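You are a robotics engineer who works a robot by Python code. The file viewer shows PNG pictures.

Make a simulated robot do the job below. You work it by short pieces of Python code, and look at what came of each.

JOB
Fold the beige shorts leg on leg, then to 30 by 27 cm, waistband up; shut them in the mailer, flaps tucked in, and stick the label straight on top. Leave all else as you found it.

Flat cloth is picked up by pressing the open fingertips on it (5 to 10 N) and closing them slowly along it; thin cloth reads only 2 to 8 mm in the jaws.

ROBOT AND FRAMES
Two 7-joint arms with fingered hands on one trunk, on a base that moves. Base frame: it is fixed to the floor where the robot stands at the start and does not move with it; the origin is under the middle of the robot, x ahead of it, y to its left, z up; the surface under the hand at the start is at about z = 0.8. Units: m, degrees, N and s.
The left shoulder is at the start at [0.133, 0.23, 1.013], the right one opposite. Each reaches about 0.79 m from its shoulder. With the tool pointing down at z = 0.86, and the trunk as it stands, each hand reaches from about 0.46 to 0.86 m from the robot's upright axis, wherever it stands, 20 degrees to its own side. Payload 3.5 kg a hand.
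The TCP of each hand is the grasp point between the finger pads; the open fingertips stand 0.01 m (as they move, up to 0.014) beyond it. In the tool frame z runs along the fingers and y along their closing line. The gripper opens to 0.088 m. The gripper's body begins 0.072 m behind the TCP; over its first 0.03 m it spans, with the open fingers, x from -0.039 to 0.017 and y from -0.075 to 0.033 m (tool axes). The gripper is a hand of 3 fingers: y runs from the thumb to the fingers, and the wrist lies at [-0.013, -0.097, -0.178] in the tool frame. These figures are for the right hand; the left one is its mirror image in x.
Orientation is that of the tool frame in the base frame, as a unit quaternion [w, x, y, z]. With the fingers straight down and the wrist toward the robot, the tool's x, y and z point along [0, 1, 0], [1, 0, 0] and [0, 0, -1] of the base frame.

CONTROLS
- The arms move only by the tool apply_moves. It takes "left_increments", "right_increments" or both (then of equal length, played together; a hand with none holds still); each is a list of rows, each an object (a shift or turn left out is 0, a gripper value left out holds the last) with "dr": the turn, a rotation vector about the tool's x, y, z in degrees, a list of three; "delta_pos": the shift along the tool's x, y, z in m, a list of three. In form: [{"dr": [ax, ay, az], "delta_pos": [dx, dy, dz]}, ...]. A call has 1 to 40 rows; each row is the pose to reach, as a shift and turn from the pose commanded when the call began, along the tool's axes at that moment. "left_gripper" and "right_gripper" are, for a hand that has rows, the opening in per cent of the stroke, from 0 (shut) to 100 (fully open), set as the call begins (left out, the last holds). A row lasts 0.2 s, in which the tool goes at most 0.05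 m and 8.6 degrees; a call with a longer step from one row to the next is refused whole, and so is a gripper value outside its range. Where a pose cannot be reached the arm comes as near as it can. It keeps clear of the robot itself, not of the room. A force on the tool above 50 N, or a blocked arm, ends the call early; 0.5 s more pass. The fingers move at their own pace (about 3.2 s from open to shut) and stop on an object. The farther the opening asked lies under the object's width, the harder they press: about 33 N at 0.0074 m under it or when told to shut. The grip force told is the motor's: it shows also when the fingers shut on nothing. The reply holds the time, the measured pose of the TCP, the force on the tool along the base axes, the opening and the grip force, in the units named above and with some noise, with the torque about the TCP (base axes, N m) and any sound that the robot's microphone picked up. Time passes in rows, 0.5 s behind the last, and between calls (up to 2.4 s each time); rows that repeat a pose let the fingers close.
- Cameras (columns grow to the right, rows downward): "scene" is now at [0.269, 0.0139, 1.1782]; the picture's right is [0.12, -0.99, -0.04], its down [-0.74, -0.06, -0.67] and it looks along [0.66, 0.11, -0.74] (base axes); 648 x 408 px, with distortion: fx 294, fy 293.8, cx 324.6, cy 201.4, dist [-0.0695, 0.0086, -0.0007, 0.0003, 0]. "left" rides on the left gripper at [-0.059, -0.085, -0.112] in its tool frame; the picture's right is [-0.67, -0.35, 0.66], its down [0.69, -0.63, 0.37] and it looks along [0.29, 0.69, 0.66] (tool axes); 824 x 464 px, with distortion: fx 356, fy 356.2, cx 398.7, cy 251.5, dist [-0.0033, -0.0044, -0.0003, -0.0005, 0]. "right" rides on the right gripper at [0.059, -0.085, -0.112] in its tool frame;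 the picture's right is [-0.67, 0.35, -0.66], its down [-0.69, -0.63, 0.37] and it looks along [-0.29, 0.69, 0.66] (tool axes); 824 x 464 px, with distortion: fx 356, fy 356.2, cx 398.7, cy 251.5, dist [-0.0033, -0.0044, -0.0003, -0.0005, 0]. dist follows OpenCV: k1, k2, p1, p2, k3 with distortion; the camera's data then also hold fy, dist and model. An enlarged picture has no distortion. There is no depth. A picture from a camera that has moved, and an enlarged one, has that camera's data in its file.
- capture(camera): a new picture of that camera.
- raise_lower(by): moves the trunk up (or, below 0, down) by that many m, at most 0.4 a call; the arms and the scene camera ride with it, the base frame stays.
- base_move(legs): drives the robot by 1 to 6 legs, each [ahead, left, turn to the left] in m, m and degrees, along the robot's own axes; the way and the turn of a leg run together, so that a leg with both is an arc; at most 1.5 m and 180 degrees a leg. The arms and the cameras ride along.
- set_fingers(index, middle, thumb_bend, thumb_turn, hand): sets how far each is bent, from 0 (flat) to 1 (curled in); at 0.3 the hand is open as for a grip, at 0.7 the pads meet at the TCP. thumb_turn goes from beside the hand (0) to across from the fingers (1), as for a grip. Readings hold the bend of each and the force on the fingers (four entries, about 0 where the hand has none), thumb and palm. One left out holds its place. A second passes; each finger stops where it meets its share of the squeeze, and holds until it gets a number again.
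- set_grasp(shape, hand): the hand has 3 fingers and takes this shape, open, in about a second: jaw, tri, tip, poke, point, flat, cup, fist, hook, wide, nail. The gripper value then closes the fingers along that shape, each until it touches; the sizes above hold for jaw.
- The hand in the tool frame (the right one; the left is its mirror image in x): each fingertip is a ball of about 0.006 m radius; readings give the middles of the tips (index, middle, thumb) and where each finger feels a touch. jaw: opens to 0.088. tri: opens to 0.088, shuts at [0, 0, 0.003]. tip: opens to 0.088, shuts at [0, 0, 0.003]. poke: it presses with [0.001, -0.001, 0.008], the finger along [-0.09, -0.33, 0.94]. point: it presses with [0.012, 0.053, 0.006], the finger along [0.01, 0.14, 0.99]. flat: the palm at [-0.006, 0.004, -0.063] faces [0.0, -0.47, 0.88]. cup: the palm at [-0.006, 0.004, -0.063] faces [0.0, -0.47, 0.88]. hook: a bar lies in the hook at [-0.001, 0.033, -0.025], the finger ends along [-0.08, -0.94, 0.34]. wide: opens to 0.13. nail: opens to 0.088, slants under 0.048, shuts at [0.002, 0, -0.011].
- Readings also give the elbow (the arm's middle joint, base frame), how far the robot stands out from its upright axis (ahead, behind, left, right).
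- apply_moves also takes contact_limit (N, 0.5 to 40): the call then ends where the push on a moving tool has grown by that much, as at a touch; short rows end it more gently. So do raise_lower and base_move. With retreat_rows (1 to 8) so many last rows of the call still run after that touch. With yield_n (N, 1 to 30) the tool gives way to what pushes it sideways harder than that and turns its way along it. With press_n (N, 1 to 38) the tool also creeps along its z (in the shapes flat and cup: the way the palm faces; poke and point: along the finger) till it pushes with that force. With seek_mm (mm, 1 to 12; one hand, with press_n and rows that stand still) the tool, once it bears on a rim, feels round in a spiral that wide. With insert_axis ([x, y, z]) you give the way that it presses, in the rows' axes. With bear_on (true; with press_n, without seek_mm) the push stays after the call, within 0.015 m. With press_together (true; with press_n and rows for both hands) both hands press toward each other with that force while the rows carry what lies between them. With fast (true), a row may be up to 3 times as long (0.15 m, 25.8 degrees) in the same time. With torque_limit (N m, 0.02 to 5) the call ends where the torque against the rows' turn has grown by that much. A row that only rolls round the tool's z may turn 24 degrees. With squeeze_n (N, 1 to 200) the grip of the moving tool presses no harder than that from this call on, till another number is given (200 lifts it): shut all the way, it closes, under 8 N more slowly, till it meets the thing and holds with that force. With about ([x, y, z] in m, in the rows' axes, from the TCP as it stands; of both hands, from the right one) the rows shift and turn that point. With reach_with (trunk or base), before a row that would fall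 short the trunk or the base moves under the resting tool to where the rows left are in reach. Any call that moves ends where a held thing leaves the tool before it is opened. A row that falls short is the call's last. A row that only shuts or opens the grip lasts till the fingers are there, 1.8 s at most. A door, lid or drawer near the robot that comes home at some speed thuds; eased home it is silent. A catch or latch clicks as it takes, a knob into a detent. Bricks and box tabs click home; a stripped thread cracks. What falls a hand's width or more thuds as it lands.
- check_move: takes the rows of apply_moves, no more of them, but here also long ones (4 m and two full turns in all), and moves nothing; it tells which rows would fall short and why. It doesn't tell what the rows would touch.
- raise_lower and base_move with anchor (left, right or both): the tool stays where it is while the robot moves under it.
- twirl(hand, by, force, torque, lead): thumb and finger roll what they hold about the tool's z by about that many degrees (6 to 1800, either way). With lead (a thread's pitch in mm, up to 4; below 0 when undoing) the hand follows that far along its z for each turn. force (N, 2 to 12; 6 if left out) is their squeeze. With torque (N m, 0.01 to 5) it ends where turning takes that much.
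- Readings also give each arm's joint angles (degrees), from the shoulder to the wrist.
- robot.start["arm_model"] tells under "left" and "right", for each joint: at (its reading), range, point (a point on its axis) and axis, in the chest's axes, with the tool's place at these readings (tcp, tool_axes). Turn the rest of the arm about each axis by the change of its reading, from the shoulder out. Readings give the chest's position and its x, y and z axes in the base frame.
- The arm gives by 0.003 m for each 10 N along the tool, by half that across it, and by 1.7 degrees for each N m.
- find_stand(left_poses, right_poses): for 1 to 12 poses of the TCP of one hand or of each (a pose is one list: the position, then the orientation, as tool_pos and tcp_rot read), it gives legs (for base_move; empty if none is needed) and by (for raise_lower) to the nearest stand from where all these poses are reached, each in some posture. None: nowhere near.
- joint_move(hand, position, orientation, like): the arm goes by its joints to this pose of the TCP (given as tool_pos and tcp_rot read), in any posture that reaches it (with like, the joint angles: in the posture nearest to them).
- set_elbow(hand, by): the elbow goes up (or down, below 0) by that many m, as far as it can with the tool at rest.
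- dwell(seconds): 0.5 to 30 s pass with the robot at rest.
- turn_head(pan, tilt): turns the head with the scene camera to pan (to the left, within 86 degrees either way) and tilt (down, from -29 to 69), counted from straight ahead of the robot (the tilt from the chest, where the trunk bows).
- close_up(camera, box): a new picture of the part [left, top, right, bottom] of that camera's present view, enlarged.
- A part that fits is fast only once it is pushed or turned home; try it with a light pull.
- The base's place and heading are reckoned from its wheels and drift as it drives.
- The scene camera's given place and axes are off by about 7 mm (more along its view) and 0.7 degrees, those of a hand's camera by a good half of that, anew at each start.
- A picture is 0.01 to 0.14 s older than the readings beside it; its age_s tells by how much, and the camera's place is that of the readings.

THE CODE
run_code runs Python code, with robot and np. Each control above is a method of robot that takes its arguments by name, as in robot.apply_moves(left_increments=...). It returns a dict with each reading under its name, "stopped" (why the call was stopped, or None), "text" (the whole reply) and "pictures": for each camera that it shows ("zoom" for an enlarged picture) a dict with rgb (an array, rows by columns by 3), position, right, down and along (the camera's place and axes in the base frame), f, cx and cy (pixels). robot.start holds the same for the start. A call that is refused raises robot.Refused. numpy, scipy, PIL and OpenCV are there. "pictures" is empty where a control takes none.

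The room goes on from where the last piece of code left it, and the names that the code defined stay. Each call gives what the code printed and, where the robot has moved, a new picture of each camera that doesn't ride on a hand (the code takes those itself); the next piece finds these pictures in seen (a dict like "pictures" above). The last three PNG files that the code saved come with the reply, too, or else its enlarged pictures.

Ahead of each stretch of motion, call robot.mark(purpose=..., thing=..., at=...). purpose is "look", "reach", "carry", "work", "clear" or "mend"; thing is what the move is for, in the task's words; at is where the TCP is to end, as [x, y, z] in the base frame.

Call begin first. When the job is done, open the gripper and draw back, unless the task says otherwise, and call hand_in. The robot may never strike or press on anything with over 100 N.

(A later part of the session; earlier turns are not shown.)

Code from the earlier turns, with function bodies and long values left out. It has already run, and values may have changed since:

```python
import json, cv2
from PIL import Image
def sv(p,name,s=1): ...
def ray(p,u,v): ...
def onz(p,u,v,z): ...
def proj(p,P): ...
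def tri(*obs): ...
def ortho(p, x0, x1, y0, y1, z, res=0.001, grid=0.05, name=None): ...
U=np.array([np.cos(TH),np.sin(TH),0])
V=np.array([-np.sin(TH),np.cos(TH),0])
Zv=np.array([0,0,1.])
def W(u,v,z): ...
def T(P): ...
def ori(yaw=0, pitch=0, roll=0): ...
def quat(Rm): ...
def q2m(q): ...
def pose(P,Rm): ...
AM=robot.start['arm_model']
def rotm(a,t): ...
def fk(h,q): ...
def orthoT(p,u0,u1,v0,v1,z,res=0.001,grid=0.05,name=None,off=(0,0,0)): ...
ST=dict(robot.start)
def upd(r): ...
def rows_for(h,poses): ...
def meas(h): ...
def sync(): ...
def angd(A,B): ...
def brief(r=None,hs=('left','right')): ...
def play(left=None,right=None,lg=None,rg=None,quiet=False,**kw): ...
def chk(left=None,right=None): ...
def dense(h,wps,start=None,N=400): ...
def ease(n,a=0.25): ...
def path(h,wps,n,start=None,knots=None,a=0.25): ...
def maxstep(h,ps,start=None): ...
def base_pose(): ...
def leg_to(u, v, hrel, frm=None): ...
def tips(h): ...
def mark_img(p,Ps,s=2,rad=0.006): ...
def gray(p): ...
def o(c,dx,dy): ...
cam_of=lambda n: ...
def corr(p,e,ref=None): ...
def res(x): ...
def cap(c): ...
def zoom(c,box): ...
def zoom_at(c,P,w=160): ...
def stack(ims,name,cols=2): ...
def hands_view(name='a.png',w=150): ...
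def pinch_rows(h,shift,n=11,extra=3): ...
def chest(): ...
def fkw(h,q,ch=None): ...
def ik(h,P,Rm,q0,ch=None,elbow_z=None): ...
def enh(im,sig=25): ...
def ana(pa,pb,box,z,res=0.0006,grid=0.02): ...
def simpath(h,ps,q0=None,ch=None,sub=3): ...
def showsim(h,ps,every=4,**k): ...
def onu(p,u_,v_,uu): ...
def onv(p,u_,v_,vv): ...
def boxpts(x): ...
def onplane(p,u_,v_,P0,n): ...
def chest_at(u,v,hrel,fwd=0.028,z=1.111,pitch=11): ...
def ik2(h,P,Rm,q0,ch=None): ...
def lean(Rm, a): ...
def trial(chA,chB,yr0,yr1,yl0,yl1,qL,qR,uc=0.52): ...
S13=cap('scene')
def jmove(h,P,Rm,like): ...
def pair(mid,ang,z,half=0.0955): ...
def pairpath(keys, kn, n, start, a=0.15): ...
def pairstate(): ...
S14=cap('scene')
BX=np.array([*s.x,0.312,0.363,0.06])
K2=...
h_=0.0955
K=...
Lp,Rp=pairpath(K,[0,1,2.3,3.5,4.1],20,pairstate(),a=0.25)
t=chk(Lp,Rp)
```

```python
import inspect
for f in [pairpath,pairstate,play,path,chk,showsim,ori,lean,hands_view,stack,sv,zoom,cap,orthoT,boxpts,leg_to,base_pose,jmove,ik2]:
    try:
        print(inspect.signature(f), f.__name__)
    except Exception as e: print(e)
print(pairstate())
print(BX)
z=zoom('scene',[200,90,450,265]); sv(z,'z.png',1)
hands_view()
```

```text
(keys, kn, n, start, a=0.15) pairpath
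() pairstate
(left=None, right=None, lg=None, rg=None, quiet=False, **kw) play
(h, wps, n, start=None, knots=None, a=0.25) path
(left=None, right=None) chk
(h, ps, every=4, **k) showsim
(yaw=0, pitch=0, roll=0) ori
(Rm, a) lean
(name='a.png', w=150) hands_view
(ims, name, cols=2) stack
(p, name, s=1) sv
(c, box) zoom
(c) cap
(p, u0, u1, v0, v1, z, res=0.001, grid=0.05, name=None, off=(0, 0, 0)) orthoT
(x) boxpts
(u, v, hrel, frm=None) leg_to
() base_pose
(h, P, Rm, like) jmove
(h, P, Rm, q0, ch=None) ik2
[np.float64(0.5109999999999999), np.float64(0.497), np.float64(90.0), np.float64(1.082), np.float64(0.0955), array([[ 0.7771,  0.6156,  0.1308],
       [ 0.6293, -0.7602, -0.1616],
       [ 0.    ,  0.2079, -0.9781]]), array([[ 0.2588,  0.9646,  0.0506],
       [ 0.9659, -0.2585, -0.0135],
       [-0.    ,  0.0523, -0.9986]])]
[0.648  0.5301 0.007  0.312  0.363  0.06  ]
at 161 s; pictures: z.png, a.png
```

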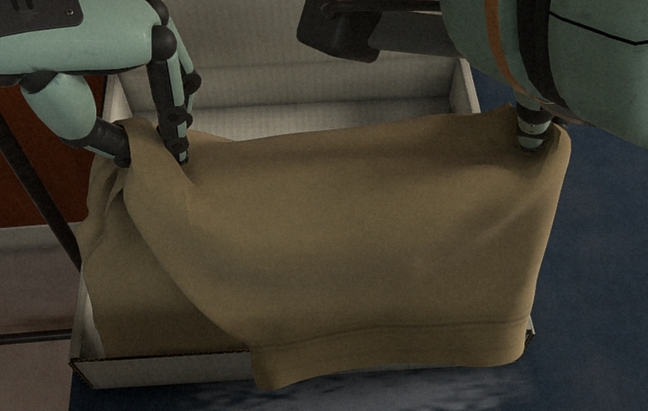

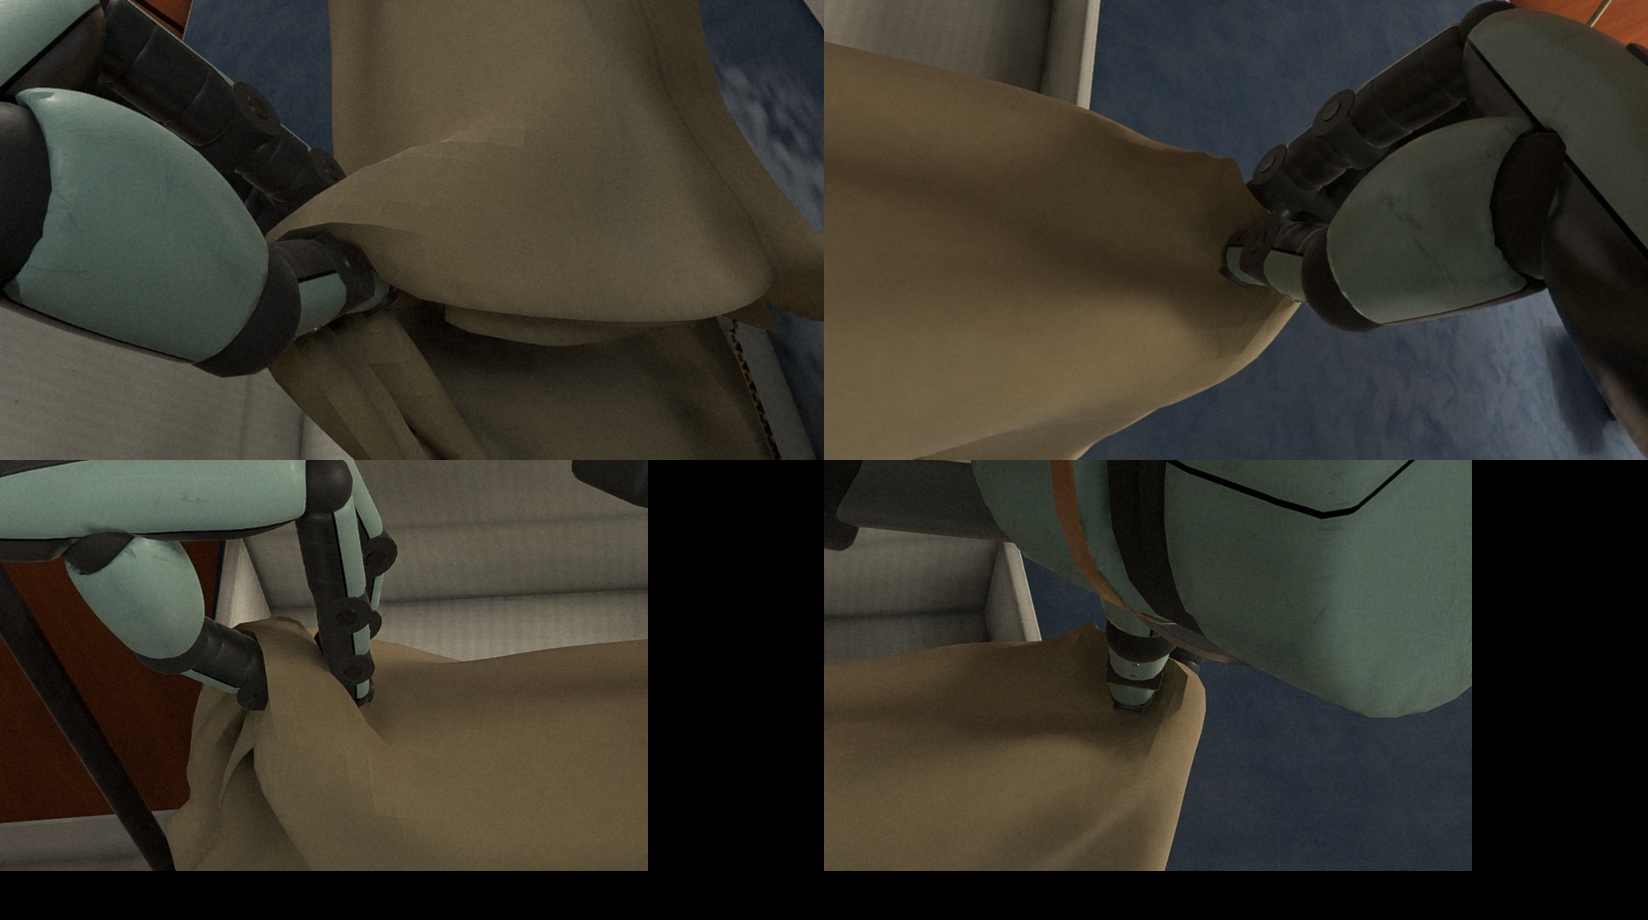

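```python
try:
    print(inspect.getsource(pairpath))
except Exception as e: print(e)
s0=pairstate()
RL1=lean(ori(-72,0),24); RR1=lean(ori(-48,0),25)
from scipy.spatial.transform import Rotation as Rot, Slerp
def mix(A,B,t):
    return Slerp([0,1],Rot.from_matrix([A,B]))(t).as_matrix()
RL0,RR0=s0[5],s0[6]
keys=[(0.516,0.497,90,1.058,0.0955,mix(RL0,RL1,0.08),mix(RR0,RR1,0.08)),
      (0.552,0.497,90,1.025,0.0955,mix(RL0,RL1,0.25),mix(RR0,RR1,0.25)),
      (0.645,0.498,90,0.950,0.0955,mix(RL0,RL1,0.6),mix(RR0,RR1,0.6)),
      (0.715,0.499,90,0.885,0.0955,mix(RL0,RL1,0.9),mix(RR0,RR1,0.9))]
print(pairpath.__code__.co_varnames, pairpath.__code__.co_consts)
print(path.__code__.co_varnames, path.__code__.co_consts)
```

```text
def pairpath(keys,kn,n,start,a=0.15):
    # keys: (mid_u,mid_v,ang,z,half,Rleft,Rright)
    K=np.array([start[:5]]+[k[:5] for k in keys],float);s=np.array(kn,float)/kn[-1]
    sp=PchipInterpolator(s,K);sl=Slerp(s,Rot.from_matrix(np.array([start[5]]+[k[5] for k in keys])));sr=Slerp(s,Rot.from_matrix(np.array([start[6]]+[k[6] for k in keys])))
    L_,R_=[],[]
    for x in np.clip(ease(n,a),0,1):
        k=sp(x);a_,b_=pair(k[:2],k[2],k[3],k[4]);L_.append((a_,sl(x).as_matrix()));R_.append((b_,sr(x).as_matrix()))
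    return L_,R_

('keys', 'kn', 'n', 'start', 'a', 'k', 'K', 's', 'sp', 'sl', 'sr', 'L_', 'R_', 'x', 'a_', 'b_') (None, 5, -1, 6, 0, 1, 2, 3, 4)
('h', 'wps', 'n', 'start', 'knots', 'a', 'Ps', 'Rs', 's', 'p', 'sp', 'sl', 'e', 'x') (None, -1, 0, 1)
at 161 s; pictures: none, as the robot has not moved
```

```python
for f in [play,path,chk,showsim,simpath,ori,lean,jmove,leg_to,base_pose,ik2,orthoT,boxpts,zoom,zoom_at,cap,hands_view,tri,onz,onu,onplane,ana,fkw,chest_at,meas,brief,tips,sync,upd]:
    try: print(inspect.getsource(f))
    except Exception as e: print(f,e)
Lp,Rp=pairpath(keys,[0,0.08,0.27,0.7,1.0],17,s0)
print(maxstep(Lp) if True else '',chk(Lp,Rp))
showsim('left',Lp,4); showsim('right',Rp,4)
```

```text
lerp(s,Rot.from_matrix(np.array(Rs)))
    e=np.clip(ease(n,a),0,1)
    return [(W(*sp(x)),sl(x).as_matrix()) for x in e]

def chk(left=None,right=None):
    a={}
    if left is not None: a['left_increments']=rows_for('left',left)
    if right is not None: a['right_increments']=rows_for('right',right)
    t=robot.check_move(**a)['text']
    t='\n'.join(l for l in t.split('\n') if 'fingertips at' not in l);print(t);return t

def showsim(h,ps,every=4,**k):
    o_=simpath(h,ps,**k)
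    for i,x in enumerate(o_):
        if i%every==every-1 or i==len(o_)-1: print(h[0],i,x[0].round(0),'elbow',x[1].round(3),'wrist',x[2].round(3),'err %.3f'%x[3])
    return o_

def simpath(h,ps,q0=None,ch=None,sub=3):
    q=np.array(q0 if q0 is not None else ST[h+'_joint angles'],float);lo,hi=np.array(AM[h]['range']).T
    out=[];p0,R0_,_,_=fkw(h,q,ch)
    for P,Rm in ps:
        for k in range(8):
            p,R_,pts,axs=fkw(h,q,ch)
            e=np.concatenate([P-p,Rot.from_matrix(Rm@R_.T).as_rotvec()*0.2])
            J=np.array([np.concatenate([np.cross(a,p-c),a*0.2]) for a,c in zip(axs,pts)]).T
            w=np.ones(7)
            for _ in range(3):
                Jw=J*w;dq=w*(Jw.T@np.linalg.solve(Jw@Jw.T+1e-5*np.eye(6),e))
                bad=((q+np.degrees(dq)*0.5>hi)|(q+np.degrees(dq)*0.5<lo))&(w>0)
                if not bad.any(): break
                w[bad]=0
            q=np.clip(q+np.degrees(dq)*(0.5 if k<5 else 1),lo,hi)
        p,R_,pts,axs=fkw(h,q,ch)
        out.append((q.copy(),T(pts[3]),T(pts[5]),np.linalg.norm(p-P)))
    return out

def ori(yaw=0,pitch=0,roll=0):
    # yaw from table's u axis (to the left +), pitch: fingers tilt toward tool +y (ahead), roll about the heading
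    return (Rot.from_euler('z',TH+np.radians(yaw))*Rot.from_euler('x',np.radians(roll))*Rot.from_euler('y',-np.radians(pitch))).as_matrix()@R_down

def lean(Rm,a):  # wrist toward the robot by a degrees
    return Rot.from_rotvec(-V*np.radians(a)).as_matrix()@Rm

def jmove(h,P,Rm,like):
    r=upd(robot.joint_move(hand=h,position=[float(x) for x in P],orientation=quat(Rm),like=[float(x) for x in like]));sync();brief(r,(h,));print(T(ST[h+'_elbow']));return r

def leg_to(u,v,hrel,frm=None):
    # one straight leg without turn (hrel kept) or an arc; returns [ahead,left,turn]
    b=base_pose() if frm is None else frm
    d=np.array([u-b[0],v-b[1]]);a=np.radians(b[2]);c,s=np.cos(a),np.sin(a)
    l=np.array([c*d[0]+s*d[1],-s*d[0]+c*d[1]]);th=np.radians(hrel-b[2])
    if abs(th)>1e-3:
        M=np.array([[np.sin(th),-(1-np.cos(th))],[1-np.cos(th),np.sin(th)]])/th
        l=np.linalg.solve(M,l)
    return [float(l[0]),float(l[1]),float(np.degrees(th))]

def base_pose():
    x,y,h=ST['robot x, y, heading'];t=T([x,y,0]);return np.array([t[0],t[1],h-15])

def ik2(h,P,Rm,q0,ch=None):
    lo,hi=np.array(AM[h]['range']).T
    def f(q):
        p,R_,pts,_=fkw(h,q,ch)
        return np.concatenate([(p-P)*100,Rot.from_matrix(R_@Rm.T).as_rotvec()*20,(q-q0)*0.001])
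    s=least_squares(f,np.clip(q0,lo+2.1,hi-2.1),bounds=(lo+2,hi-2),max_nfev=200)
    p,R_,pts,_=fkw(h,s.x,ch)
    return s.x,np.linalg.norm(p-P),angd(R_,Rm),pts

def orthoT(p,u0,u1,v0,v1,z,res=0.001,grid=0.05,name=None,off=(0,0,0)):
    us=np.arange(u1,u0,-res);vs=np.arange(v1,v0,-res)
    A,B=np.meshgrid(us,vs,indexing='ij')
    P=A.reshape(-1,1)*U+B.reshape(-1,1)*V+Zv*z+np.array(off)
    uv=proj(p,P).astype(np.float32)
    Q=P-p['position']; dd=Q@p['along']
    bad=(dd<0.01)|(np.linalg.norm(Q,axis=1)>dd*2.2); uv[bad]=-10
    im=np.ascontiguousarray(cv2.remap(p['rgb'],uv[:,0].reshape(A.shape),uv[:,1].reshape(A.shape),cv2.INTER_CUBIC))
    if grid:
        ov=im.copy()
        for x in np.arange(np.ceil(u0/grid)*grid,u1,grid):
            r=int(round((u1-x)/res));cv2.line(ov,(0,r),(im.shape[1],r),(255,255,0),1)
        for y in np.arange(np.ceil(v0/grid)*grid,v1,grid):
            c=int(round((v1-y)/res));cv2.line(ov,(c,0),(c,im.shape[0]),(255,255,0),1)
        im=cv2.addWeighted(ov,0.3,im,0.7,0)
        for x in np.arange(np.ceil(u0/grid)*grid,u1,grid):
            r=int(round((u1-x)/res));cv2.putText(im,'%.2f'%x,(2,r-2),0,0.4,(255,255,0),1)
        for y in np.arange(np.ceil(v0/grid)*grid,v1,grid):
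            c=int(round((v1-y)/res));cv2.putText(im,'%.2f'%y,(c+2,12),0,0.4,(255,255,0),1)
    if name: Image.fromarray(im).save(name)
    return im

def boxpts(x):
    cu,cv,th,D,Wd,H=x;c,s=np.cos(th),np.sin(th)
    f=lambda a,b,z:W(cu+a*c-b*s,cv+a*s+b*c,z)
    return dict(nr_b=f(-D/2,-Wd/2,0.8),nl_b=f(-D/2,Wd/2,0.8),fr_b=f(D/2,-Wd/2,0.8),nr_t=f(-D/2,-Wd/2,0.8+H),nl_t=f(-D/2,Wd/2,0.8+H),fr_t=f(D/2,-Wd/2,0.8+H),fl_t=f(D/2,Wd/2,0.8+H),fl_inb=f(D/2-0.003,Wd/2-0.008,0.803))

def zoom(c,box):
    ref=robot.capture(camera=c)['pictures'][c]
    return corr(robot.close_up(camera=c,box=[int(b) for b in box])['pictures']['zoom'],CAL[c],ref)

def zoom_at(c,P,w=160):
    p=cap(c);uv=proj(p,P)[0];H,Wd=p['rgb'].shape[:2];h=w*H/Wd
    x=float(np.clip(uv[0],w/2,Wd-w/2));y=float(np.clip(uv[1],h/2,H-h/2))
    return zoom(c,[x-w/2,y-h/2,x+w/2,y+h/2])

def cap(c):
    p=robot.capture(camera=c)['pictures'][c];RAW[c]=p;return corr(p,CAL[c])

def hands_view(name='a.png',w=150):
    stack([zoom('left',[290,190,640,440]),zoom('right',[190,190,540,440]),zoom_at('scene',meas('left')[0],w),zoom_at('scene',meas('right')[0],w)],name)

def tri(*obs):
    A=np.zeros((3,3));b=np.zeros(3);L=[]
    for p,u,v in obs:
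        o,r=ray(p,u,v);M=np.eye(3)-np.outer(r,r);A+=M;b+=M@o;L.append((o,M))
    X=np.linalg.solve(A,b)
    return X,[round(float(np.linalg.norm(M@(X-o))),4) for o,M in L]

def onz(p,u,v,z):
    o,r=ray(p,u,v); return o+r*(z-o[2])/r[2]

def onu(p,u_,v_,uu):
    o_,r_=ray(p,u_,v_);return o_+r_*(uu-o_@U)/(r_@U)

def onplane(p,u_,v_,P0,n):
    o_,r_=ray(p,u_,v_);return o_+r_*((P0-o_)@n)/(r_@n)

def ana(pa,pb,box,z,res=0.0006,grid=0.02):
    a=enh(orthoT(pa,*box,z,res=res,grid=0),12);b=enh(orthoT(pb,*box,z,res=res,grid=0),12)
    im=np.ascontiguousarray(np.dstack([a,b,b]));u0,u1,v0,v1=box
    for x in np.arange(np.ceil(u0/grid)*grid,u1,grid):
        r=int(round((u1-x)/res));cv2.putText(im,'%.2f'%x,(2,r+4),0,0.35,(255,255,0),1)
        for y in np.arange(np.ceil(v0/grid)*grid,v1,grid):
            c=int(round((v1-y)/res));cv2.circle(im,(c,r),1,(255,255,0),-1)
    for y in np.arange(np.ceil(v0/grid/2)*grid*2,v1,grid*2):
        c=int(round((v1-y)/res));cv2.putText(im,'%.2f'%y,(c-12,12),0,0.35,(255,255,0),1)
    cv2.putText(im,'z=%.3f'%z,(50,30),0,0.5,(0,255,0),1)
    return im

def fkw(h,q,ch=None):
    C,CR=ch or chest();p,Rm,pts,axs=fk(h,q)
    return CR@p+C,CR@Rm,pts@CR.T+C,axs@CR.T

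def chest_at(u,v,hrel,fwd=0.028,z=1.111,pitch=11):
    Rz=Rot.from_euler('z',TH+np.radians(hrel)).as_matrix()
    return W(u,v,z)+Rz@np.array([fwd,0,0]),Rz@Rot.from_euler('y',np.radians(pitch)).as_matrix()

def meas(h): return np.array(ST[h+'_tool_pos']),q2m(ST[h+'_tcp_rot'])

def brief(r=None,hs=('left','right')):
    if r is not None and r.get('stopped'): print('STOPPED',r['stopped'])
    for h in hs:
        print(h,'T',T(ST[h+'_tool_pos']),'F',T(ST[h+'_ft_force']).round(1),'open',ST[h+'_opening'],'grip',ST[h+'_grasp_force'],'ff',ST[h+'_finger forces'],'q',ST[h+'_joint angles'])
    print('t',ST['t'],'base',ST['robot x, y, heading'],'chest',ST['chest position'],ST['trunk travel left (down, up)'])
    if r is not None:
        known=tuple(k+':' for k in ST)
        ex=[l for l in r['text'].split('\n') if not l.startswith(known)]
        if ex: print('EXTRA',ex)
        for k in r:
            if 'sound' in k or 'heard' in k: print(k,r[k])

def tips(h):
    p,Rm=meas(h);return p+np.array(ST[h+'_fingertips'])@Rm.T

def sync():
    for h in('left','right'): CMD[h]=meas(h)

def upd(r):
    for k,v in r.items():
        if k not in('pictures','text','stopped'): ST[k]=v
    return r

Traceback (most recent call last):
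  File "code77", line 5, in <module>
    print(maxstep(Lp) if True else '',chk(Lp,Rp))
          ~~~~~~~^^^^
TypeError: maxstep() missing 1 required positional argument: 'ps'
at 161 s; pictures: none, as the robot has not moved
```

```python
print(maxstep('left',Lp),maxstep('right',Rp)); chk(Lp,Rp)
showsim('left',Lp,4); showsim('right',Rp,4)
print(T(ST['left_elbow']),T(ST['right_elbow']))
```

```text
(np.float64(0.0214), np.float64(1.55)) (np.float64(0.0214), np.float64(1.92))
right hand would fall short: row 8, 9, 10, 11, 12, 13, 14, 15, 16, 17 (row 8: the arm would meet the robot's body; short by 0.011 m and 1.0 degrees; another posture of the arm reaches the last pose; with reach_with the robot looks for a place from which the rows are in reach)
l 3 [  40.   46.  -12.  140.  100. -103.   43.] elbow [0.438 0.924 1.004] wrist [0.487 0.712 1.192] err 0.000
l 7 [  36.   39.  -13.  130.   90. -101.   25.] elbow [0.423 0.9   0.968] wrist [0.532 0.706 1.149] err 0.000
l 11 [ 34.  33. -14. 117.  80. -94.   6.] elbow [0.415 0.874 0.944] wrist [0.581 0.7   1.101] err 0.000
l 15 [ 34.  27. -15. 103.  70. -83. -14.] elbow [0.414 0.85  0.932] wrist [0.627 0.694 1.046] err 0.000
l 16 [ 34.  27. -15. 101.  69. -82. -15.] elbow [0.415 0.847 0.932] wrist [0.631 0.693 1.041] err 0.000
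r 3 [ 128.   45. -104.  132.  106. -103.  172.] elbow [0.416 0.201 1.35 ] wrist [0.429 0.446 1.202] err 0.000
r 7 [ 157.    9. -146.  120.   91.  -41.  172.] elbow [0.356 0.407 1.407] wrist [0.477 0.452 1.15 ] err 0.001
r 11 [ 142.    7. -146.  104.   93.  -49.  172.] elbow [0.414 0.393 1.35 ] wrist [0.536 0.461 1.1  ] err 0.005
r 15 [ 126.    5. -146.   86.   92.  -55.  172.] elbow [0.456 0.377 1.277] wrist [0.591 0.465 1.04 ] err 0.008
r 16 [ 125.    5. -146.   84.   91.  -55.  172.] elbow [0.459 0.374 1.271] wrist [0.596 0.464 1.034] err 0.008
[0.4618 0.9353 1.054 ] [0.412 0.166 1.335]
at 161 s; pictures: scene
```

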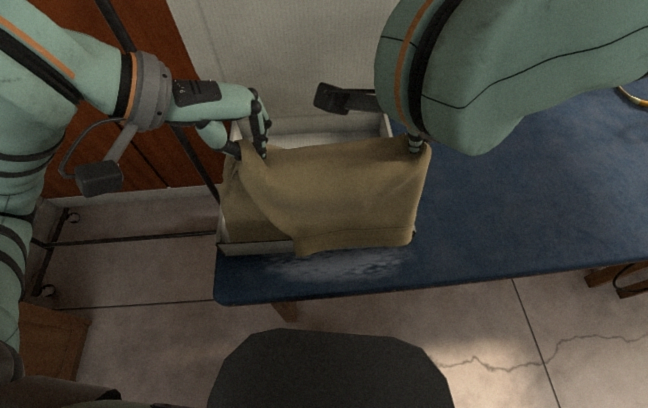

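```python
def mk(ry,rl):
    P_=[(0.516,0.497,1.058),(0.552,0.497,1.025),(0.645,0.498,0.950),(0.715,0.499,0.885),(0.757,0.499,0.828)]
    tl=[0.08,0.25,0.6,0.9,1.0]
    return [(p[0],p[1],90,p[2],0.0955,mix(RL0,RL1,t),lean(ori(y,3*(1-t)),l)) for p,t,y,l in zip(P_,tl,ry,rl)]
for ry,rl in [([-29,-27,-30,-38,-46],[0,2,10,18,25]),([-29,-27,-27,-32,-38],[0,2,10,18,25])]:
    keys=mk(ry,rl)
    Lp,Rp=pairpath(keys,[0,0.07,0.22,0.58,0.82,1.0],21,s0)
    print(maxstep('left',Lp),maxstep('right',Rp)); chk(Lp,Rp)
    showsim('right',Rp,3)
showsim('left',Lp,3);
```

```text
(np.float64(0.022), np.float64(1.57)) (np.float64(0.022), np.float64(3.13))
every row is in reach
r 2 [ 116.   49.  -87.  134.  115. -119.  170.] elbow [0.427 0.165 1.305] wrist [0.421 0.441 1.223] err 0.000
r 5 [ 107.   47.  -87.  128.  102. -118.  164.] elbow [0.442 0.161 1.261] wrist [0.455 0.438 1.186] err 0.000
r 8 [ 100.   43.  -88.  121.   91. -116.  161.] elbow [0.453 0.165 1.224] wrist [0.488 0.44  1.148] err 0.000
r 11 [  94.   40.  -89.  111.   80. -112.  157.] elbow [0.461 0.173 1.188] wrist [0.523 0.442 1.107] err 0.000
r 14 [  89.   33.  -91.   98.   69. -106.  158.] elbow [0.468 0.195 1.15 ] wrist [0.561 0.45  1.055] err 0.000
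r 17 [ 84.  25. -93.  82.  59. -99. 161.] elbow [0.471 0.226 1.111] wrist [0.595 0.458 0.996] err 0.000
r 20 [ 81.  19. -95.  70.  53. -94. 163.] elbow [0.468 0.252 1.085] wrist [0.613 0.464 0.957] err 0.000
(np.float64(0.022), np.float64(1.57)) (np.float64(0.022), np.float64(2.69))
every row is in reach
r 2 [ 116.   49.  -87.  134.  115. -119.  170.] elbow [0.427 0.165 1.305] wrist [0.421 0.441 1.223] err 0.000
r 5 [ 107.   47.  -87.  128.  102. -118.  164.] elbow [0.442 0.16  1.26 ] wrist [0.455 0.437 1.186] err 0.000
r 8 [ 100.   44.  -88.  121.   90. -116.  159.] elbow [0.452 0.161 1.221] wrist [0.487 0.437 1.147] err 0.000
r 11 [  93.   41.  -88.  112.   77. -110.  154.] elbow [0.458 0.168 1.184] wrist [0.521 0.437 1.106] err 0.000
r 14 [  88.   35.  -90.  100.   65. -103.  152.] elbow [0.465 0.187 1.147] wrist [0.558 0.442 1.054] err 0.000
r 17 [ 84.  27. -93.  84.  53. -95. 154.] elbow [0.468 0.215 1.109] wrist [0.59  0.448 0.994] err 0.000
r 20 [ 81.  22. -95.  74.  47. -91. 157.] elbow [0.466 0.239 1.084] wrist [0.606 0.453 0.954] err 0.000
l 2 [  42.   49.  -11.  143.  104. -103.   48.] elbow [0.444 0.931 1.019] wrist [0.473 0.715 1.206] err 0.000
l 5 [  38.   43.  -13.  136.   96. -103.   35.] elbow [0.431 0.914 0.986] wrist [0.506 0.709 1.173] err 0.000
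l 8 [  35.   38.  -14.  128.   88. -100.   22.] elbow [0.422 0.896 0.963] wrist [0.54  0.705 1.142] err 0.000
l 11 [ 34.  33. -14. 119.  81. -95.   8.] elbow [0.416 0.878 0.946] wrist [0.575 0.701 1.107] err 0.000
l 14 [ 34.  29. -14. 107.  73. -87.  -8.] elbow [0.414 0.857 0.935] wrist [0.614 0.696 1.064] err 0.000
l 17 [ 35.  25. -15.  94.  67. -76. -23.] elbow [0.417 0.837 0.93 ] wrist [0.649 0.692 1.016] err 0.000
l 20 [ 36.  23. -16.  85.  65. -69. -32.] elbow [0.42  0.825 0.929] wrist [0.668 0.691 0.983] err 0.000
at 161 s; pictures: scene
```

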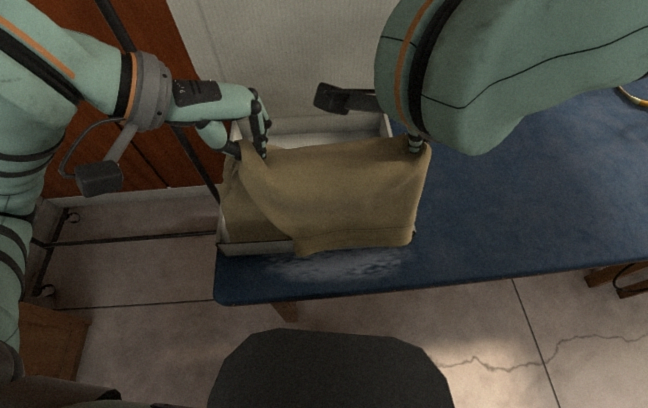

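```python
keys=mk([-29,-27,-30,-38,-46],[0,2,10,18,25])
Lp,Rp=pairpath(keys[:4],[0,0.085,0.27,0.71,1.0],18,s0)
t=chk(Lp,Rp)
if 'every' in t:
    robot.mark(purpose='carry',thing='beige shorts',at=[float(x) for x in Rp[-1][0]])
    r=play(Lp,Rp)
    z=zoom('scene',[200,90,450,265]); sv(z,'z.png',1)
    p=cap('scene'); orthoT(p,0.44,0.86,0.30,0.76,0.815,res=0.0006,grid=0.02,name='o.png')
```

```text
every row is in reach
left T [0.714  0.5926 0.8854] F [-3.1  0.1 -1.3] open 0.0 grip 32.3 ff [0.0, 0.0, 0.1, 0.1, 0.0, 0.0] q [34.1, 27.4, -15.2, 102.6, 69.3, -82.1, -14.3]
right T [0.7143 0.4026 0.8849] F [0.4 2.3 1.9] open 0.0 grip 32.7 ff [0.0, 0.0, 0.1, 0.1, 0.0, 0.1] q [86.9, 30.5, -91.7, 92.2, 63.8, -103.5, 159.3]
t 165.2 base [0.0055, 0.5548, 6.9] chest [0.015, 0.5534, 1.1628] [-0.239, 0.216]
at 165 s; pictures: scene, z.png, o.png
```

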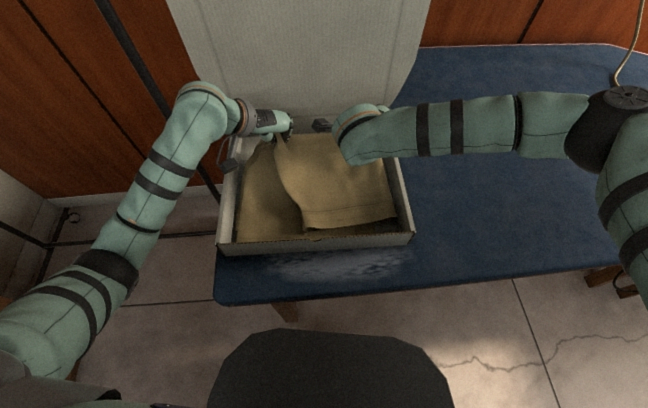

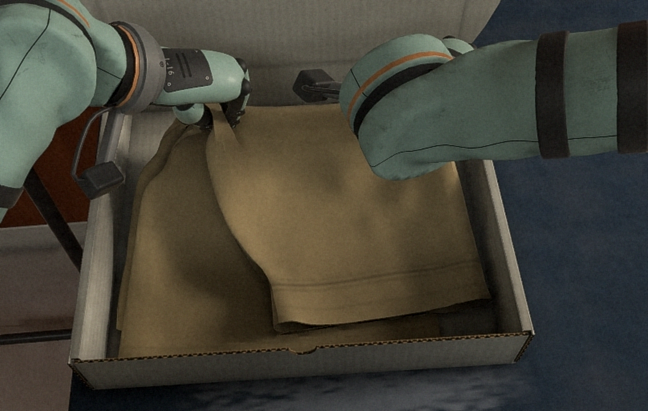

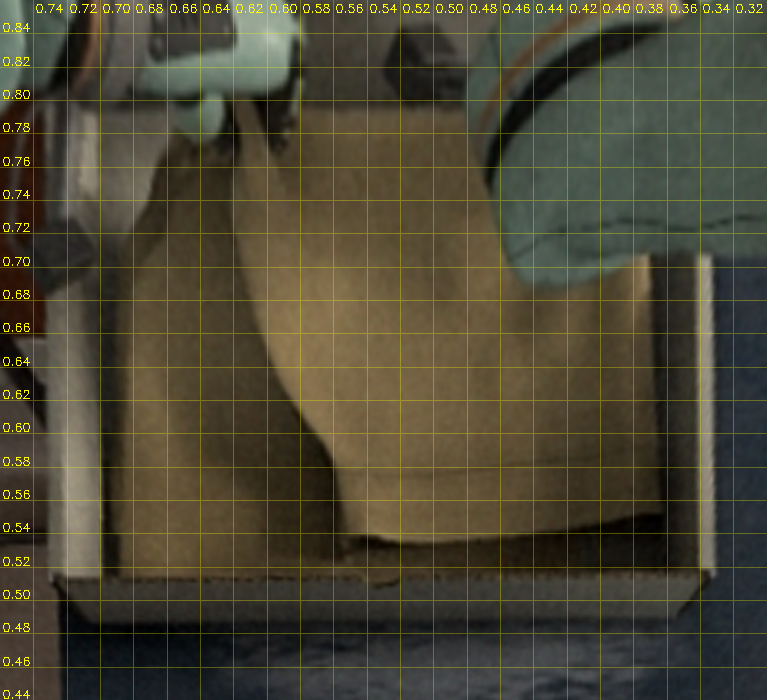

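```python
pl=cap('left');pr=cap('right')
stack([pl,pr],'a.png',1)
print(T(pl['position']),T(pr['position']))
```

```text
[0.6017 0.6517 0.958 ] [0.6489 0.5023 0.9874]
at 166 s; pictures: a.png
```

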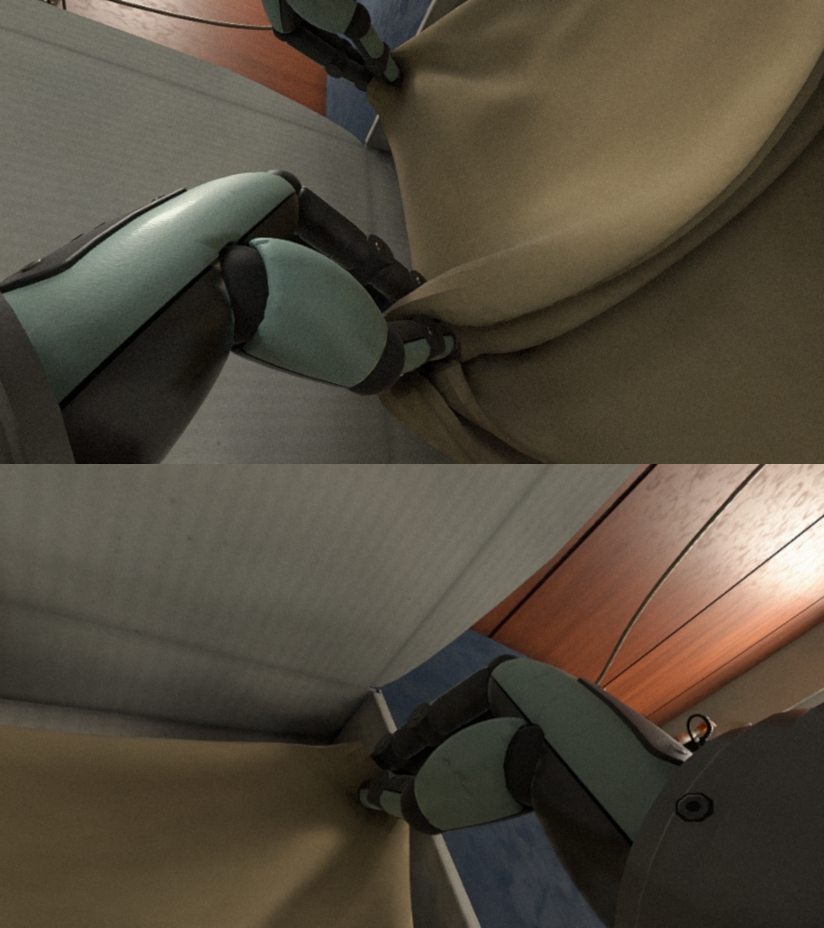

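```python
s1=list(keys[3])
k2=[(0.745,0.499,90,0.850,0.0955,mix(keys[3][5],keys[4][5],0.65),mix(keys[3][6],keys[4][6],0.65)),(0.760,0.499,90,0.829,0.0955,keys[4][5],keys[4][6])]
Lp,Rp=pairpath(k2,[0,0.62,1.0],7,s1,a=0.3)
t=chk(Lp,Rp)
if 'every' in t:
    robot.mark(purpose='carry',thing='beige shorts',at=[float(x) for x in Rp[-1][0]])
    r=play(Lp,Rp)
    z=zoom('scene',[200,90,450,265]); sv(z,'z.png',1)
    orthoT(z,0.44,0.86,0.30,0.76,0.812,res=0.0006,grid=0.02,name='o.png')
    pl=cap('left');pr=cap('right');stack([pl,pr],'a.png',1)
```

```text
every row is in reach
left T [0.7594 0.5948 0.8302] F [-3.6 -2.3  1.9] open 0.0 grip 32.7 ff [0.0, 0.0, 0.0, 0.0, 0.0, 0.1] q [36.5, 24.2, -16.3, 85.9, 65.7, -69.5, -30.2]
right T [0.7594 0.4035 0.8296] F [-0.9  3.5  4.4] open 0.0 grip 32.9 ff [0.1, 0.0, 0.0, 0.0, 0.0, 0.0] q [80.8, 19.9, -93.0, 71.3, 52.4, -95.4, 162.8]
t 167.4 base [0.0055, 0.5548, 6.9] chest [0.0142, 0.5535, 1.1628] [-0.239, 0.216]
at 168 s; pictures: scene, z.png, o.png, a.png
```

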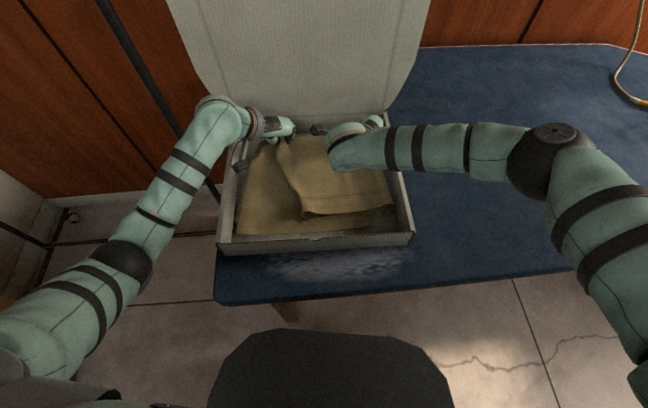

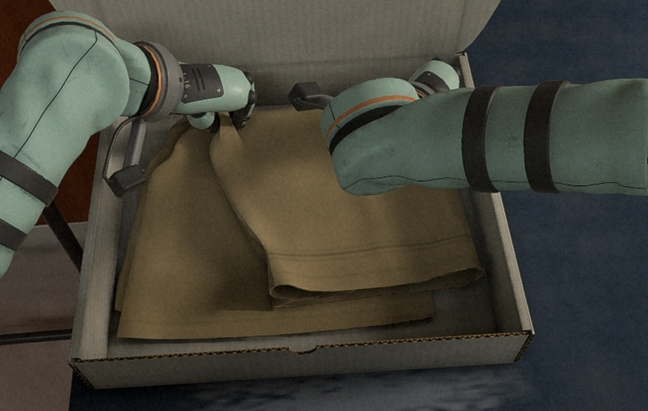

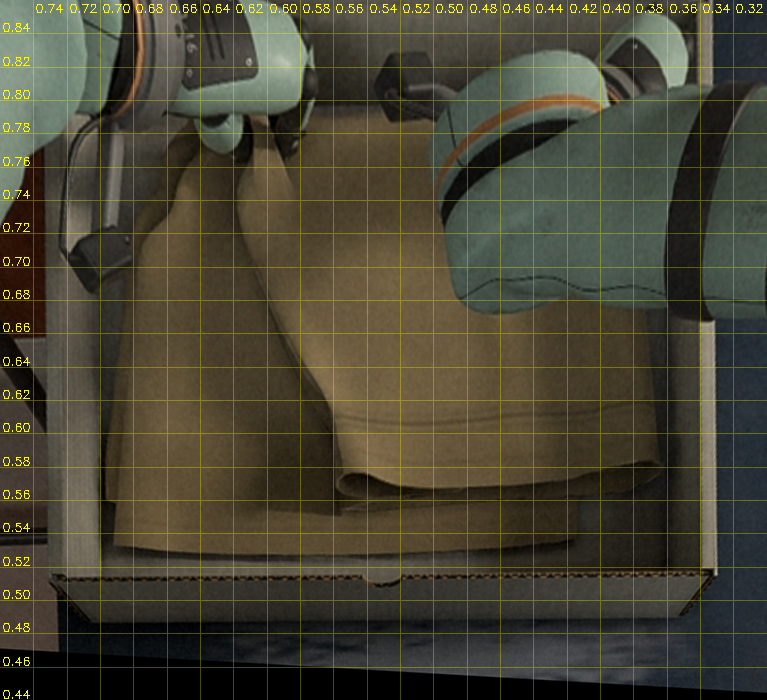

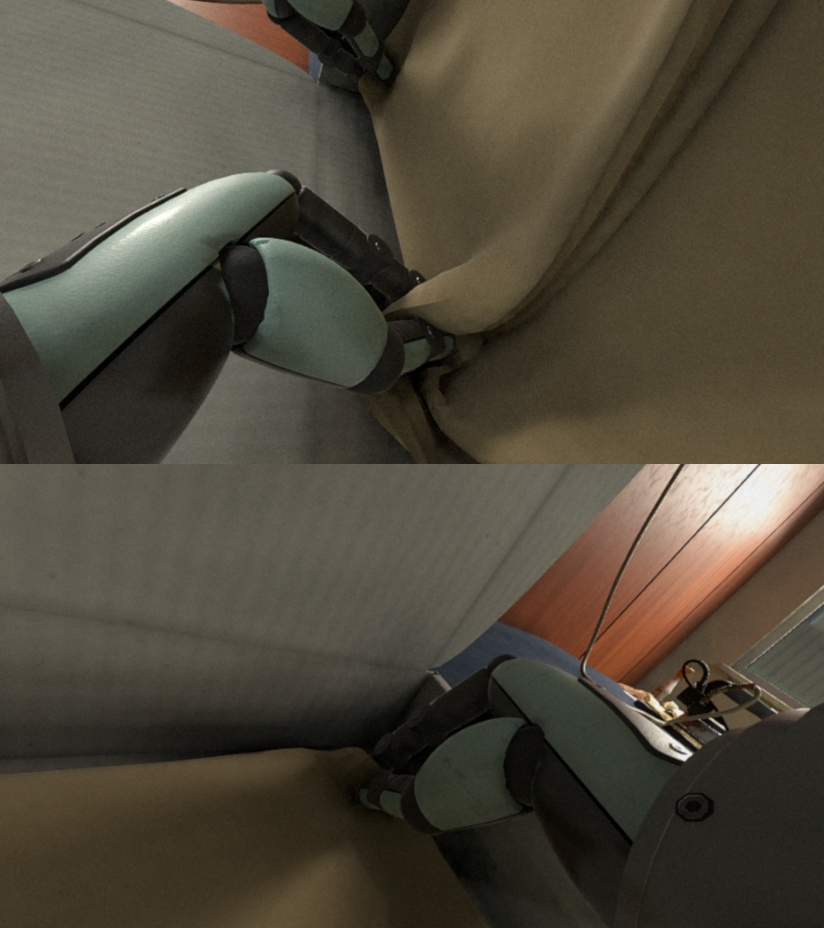

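```python
za=zoom('scene',[210,170,320,255]); zb=zoom('scene',[320,170,430,255])
stack([za,zb],'a.png',2)
print(za['rgb'].shape, T(za['position']))
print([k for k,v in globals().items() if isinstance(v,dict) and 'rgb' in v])
import os; print(sorted(os.listdir('.'))[:80])
```

```text
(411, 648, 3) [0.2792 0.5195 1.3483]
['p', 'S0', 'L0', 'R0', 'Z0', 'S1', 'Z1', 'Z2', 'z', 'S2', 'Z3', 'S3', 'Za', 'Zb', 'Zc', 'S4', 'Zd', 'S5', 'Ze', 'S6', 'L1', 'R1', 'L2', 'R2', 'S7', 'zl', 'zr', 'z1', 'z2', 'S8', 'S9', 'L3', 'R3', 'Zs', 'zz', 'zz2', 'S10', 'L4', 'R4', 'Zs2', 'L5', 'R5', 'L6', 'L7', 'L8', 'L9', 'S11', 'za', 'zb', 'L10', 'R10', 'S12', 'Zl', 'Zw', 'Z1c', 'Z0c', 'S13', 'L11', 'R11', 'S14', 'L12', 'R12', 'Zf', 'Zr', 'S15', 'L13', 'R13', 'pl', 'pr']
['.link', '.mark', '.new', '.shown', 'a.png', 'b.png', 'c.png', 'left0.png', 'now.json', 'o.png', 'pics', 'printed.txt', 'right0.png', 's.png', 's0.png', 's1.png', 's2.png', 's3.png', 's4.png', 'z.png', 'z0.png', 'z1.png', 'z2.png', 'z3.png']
at 168 s; pictures: a.png
```

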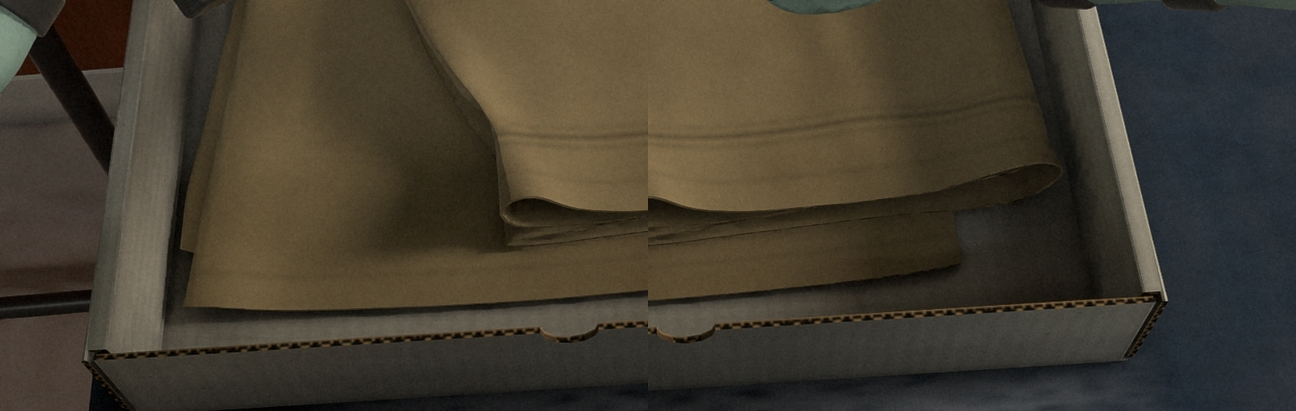

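```python
for nm,p_,px,zs in [('hemU',za,(186,306),(0.806,0.815)),('hemL',za,(181,250),(0.804,0.81)),('wallL',za,(165,335),(0.803,)),('wallL2',za,(180,215),(0.803,)),('waistL',za,(502,212),(0.82,0.83)),('waistR',zb,(415,170),(0.812,0.825)),('inseam',zb,(313,265),(0.806,)),('wallR',zb,(455,290),(0.803,)),('wallR2',zb,(395,70),(0.803,)),('edgeR',zb,(358,0),(0.812,0.825))]:
    print(nm,[T(onz(p_,*px,z_)).round(3) for z_ in zs])
```

```text
hemU [array([0.536, 0.693, 0.806]), array([0.532, 0.69 , 0.815])]
hemL [array([0.564, 0.698, 0.804]), array([0.561, 0.696, 0.81 ])]
wallL [array([0.525, 0.701, 0.803])]
wallL2 [array([0.582, 0.701, 0.803])]
waistL [array([0.566, 0.557, 0.82 ]), array([0.561, 0.556, 0.83 ])]
waistR [array([0.58 , 0.362, 0.812]), array([0.572, 0.366, 0.825])]
inseam [array([0.539, 0.412, 0.806])]
wallR [array([0.525, 0.353, 0.803])]
wallR2 [array([0.639, 0.359, 0.803])]
edgeR [array([0.673, 0.373, 0.812]), array([0.664, 0.376, 0.825])]
at 168 s; pictures: none, as the robot has not moved
```

```python
for k in ['S0','Z0','S1','S2','S3','S4','S5','S6','S7','S8','S9','S10','S11','S12','S13','S14','S15']:
    p_=globals()[k]; print(k,T(p_['position']).round(3),p_['rgb'].shape)
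ims=[orthoT(globals()[k],0.38,1.02,-0.40,0.40,0.803,res=0.001,grid=0.05) for k in ['S0','S11']]
Image.fromarray(np.hstack(ims)).save('a.png')
```

```text
S0 [ 0.263 -0.056  1.178] (408, 648, 3)
Z0 [ 0.263 -0.056  1.178] (411, 648, 3)
S1 [0.251 0.013 1.195] (408, 648, 3)
S2 [ 0.27  -0.001  1.242] (408, 648, 3)
S3 [ 0.23  -0.044  1.146] (408, 648, 3)
S4 [ 0.25  -0.066  1.164] (408, 648, 3)
S5 [ 0.29  -0.077  1.084] (408, 648, 3)
S6 [ 0.487 -0.077  1.108] (408, 648, 3)
S7 [ 0.489 -0.077  1.108] (408, 648, 3)
S8 [ 0.487 -0.079  1.108] (408, 648, 3)
S9 [ 0.305 -0.043  1.106] (408, 648, 3)
S10 [ 0.241 -0.044  1.221] (408, 648, 3)
S11 [ 0.177 -0.046  1.335] (408, 648, 3)
S12 [ 0.175 -0.046  1.334] (408, 648, 3)
S13 [ 0.26  -0.025  1.353] (408, 648, 3)
S14 [0.281 0.519 1.348] (408, 648, 3)
S15 [0.279 0.52  1.349] (408, 648, 3)
at 168 s; pictures: a.png
```

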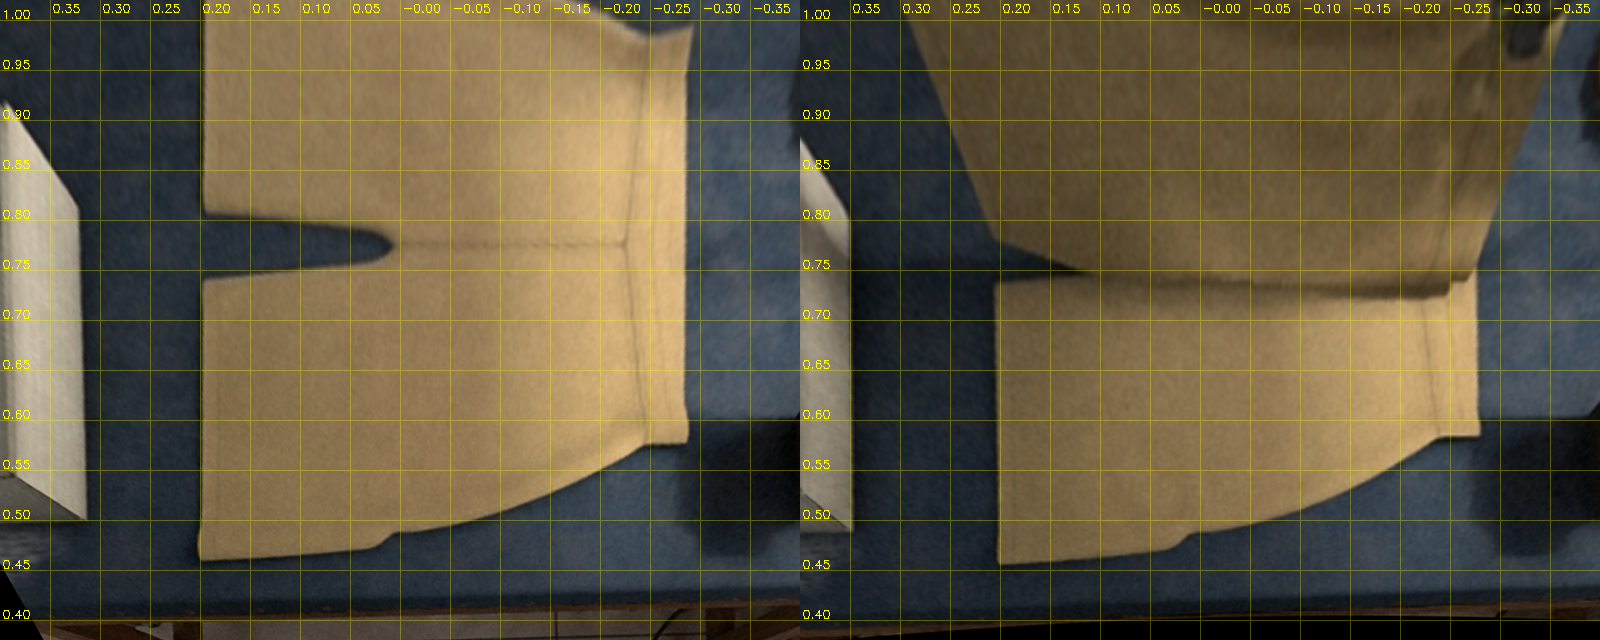

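```python
print(AM['left']['range'],AM['right']['range'])
def orthoU(p,uu,v0,v1,z0,z1,res=0.001,grid=0.05):
    zs=np.arange(z1,z0,-res);vs=np.arange(v1,v0,-res)
    A,B=np.meshgrid(zs,vs,indexing='ij')
    P=uu*U+B.reshape(-1,1)*V+A.reshape(-1,1)*Zv
    uv=proj(p,P).astype(np.float32)
    Q=P-p['position']; dd=Q@p['along']
    bad=(dd<0.01)|(np.linalg.norm(Q,axis=1)>dd*2.4); uv[bad]=-10
    im=np.ascontiguousarray(cv2.remap(p['rgb'],uv[:,0].reshape(A.shape),uv[:,1].reshape(A.shape),cv2.INTER_CUBIC))
    ov=im.copy()
    for x in np.arange(np.ceil(z0/grid)*grid,z1,grid):
        r=int(round((z1-x)/res));cv2.line(ov,(0,r),(im.shape[1],r),(255,255,0),1)
    for y in np.arange(np.ceil(v0/grid)*grid,v1,grid):
        c=int(round((v1-y)/res));cv2.line(ov,(c,0),(c,im.shape[0]),(255,255,0),1)
    im=cv2.addWeighted(ov,0.3,im,0.7,0)
    for x in np.arange(np.ceil(z0/grid)*grid,z1,grid):
        r=int(round((z1-x)/res));cv2.putText(im,'%.2f'%x,(2,r-2),0,0.4,(255,255,0),1)
    for y in np.arange(np.ceil(v0/grid)*grid,v1,grid):
        c=int(round((v1-y)/res));cv2.putText(im,'%.2f'%y,(c+2,12),0,0.4,(255,255,0),1)
    return im
p=cap('scene')
Image.fromarray(np.hstack([orthoU(p,0.803,0.25,0.82,0.80,1.28,res=0.0007),orthoU(S14,0.803,0.25,0.82,0.80,1.28,res=0.0007)])).save('a.png')
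sv(S13,'b.png',2)
```

```text
[[-66.0, 170.0], [-23.0, 147.0], [-147.0, 147.0], [2.0, 144.0], [-164.0, 164.0], [-164.0, 164.0], [-172.0, 172.0]] [[-66.0, 170.0], [-23.0, 147.0], [-147.0, 147.0], [2.0, 144.0], [-164.0, 164.0], [-164.0, 164.0], [-172.0, 172.0]]
at 168 s; pictures: a.png, b.png
```

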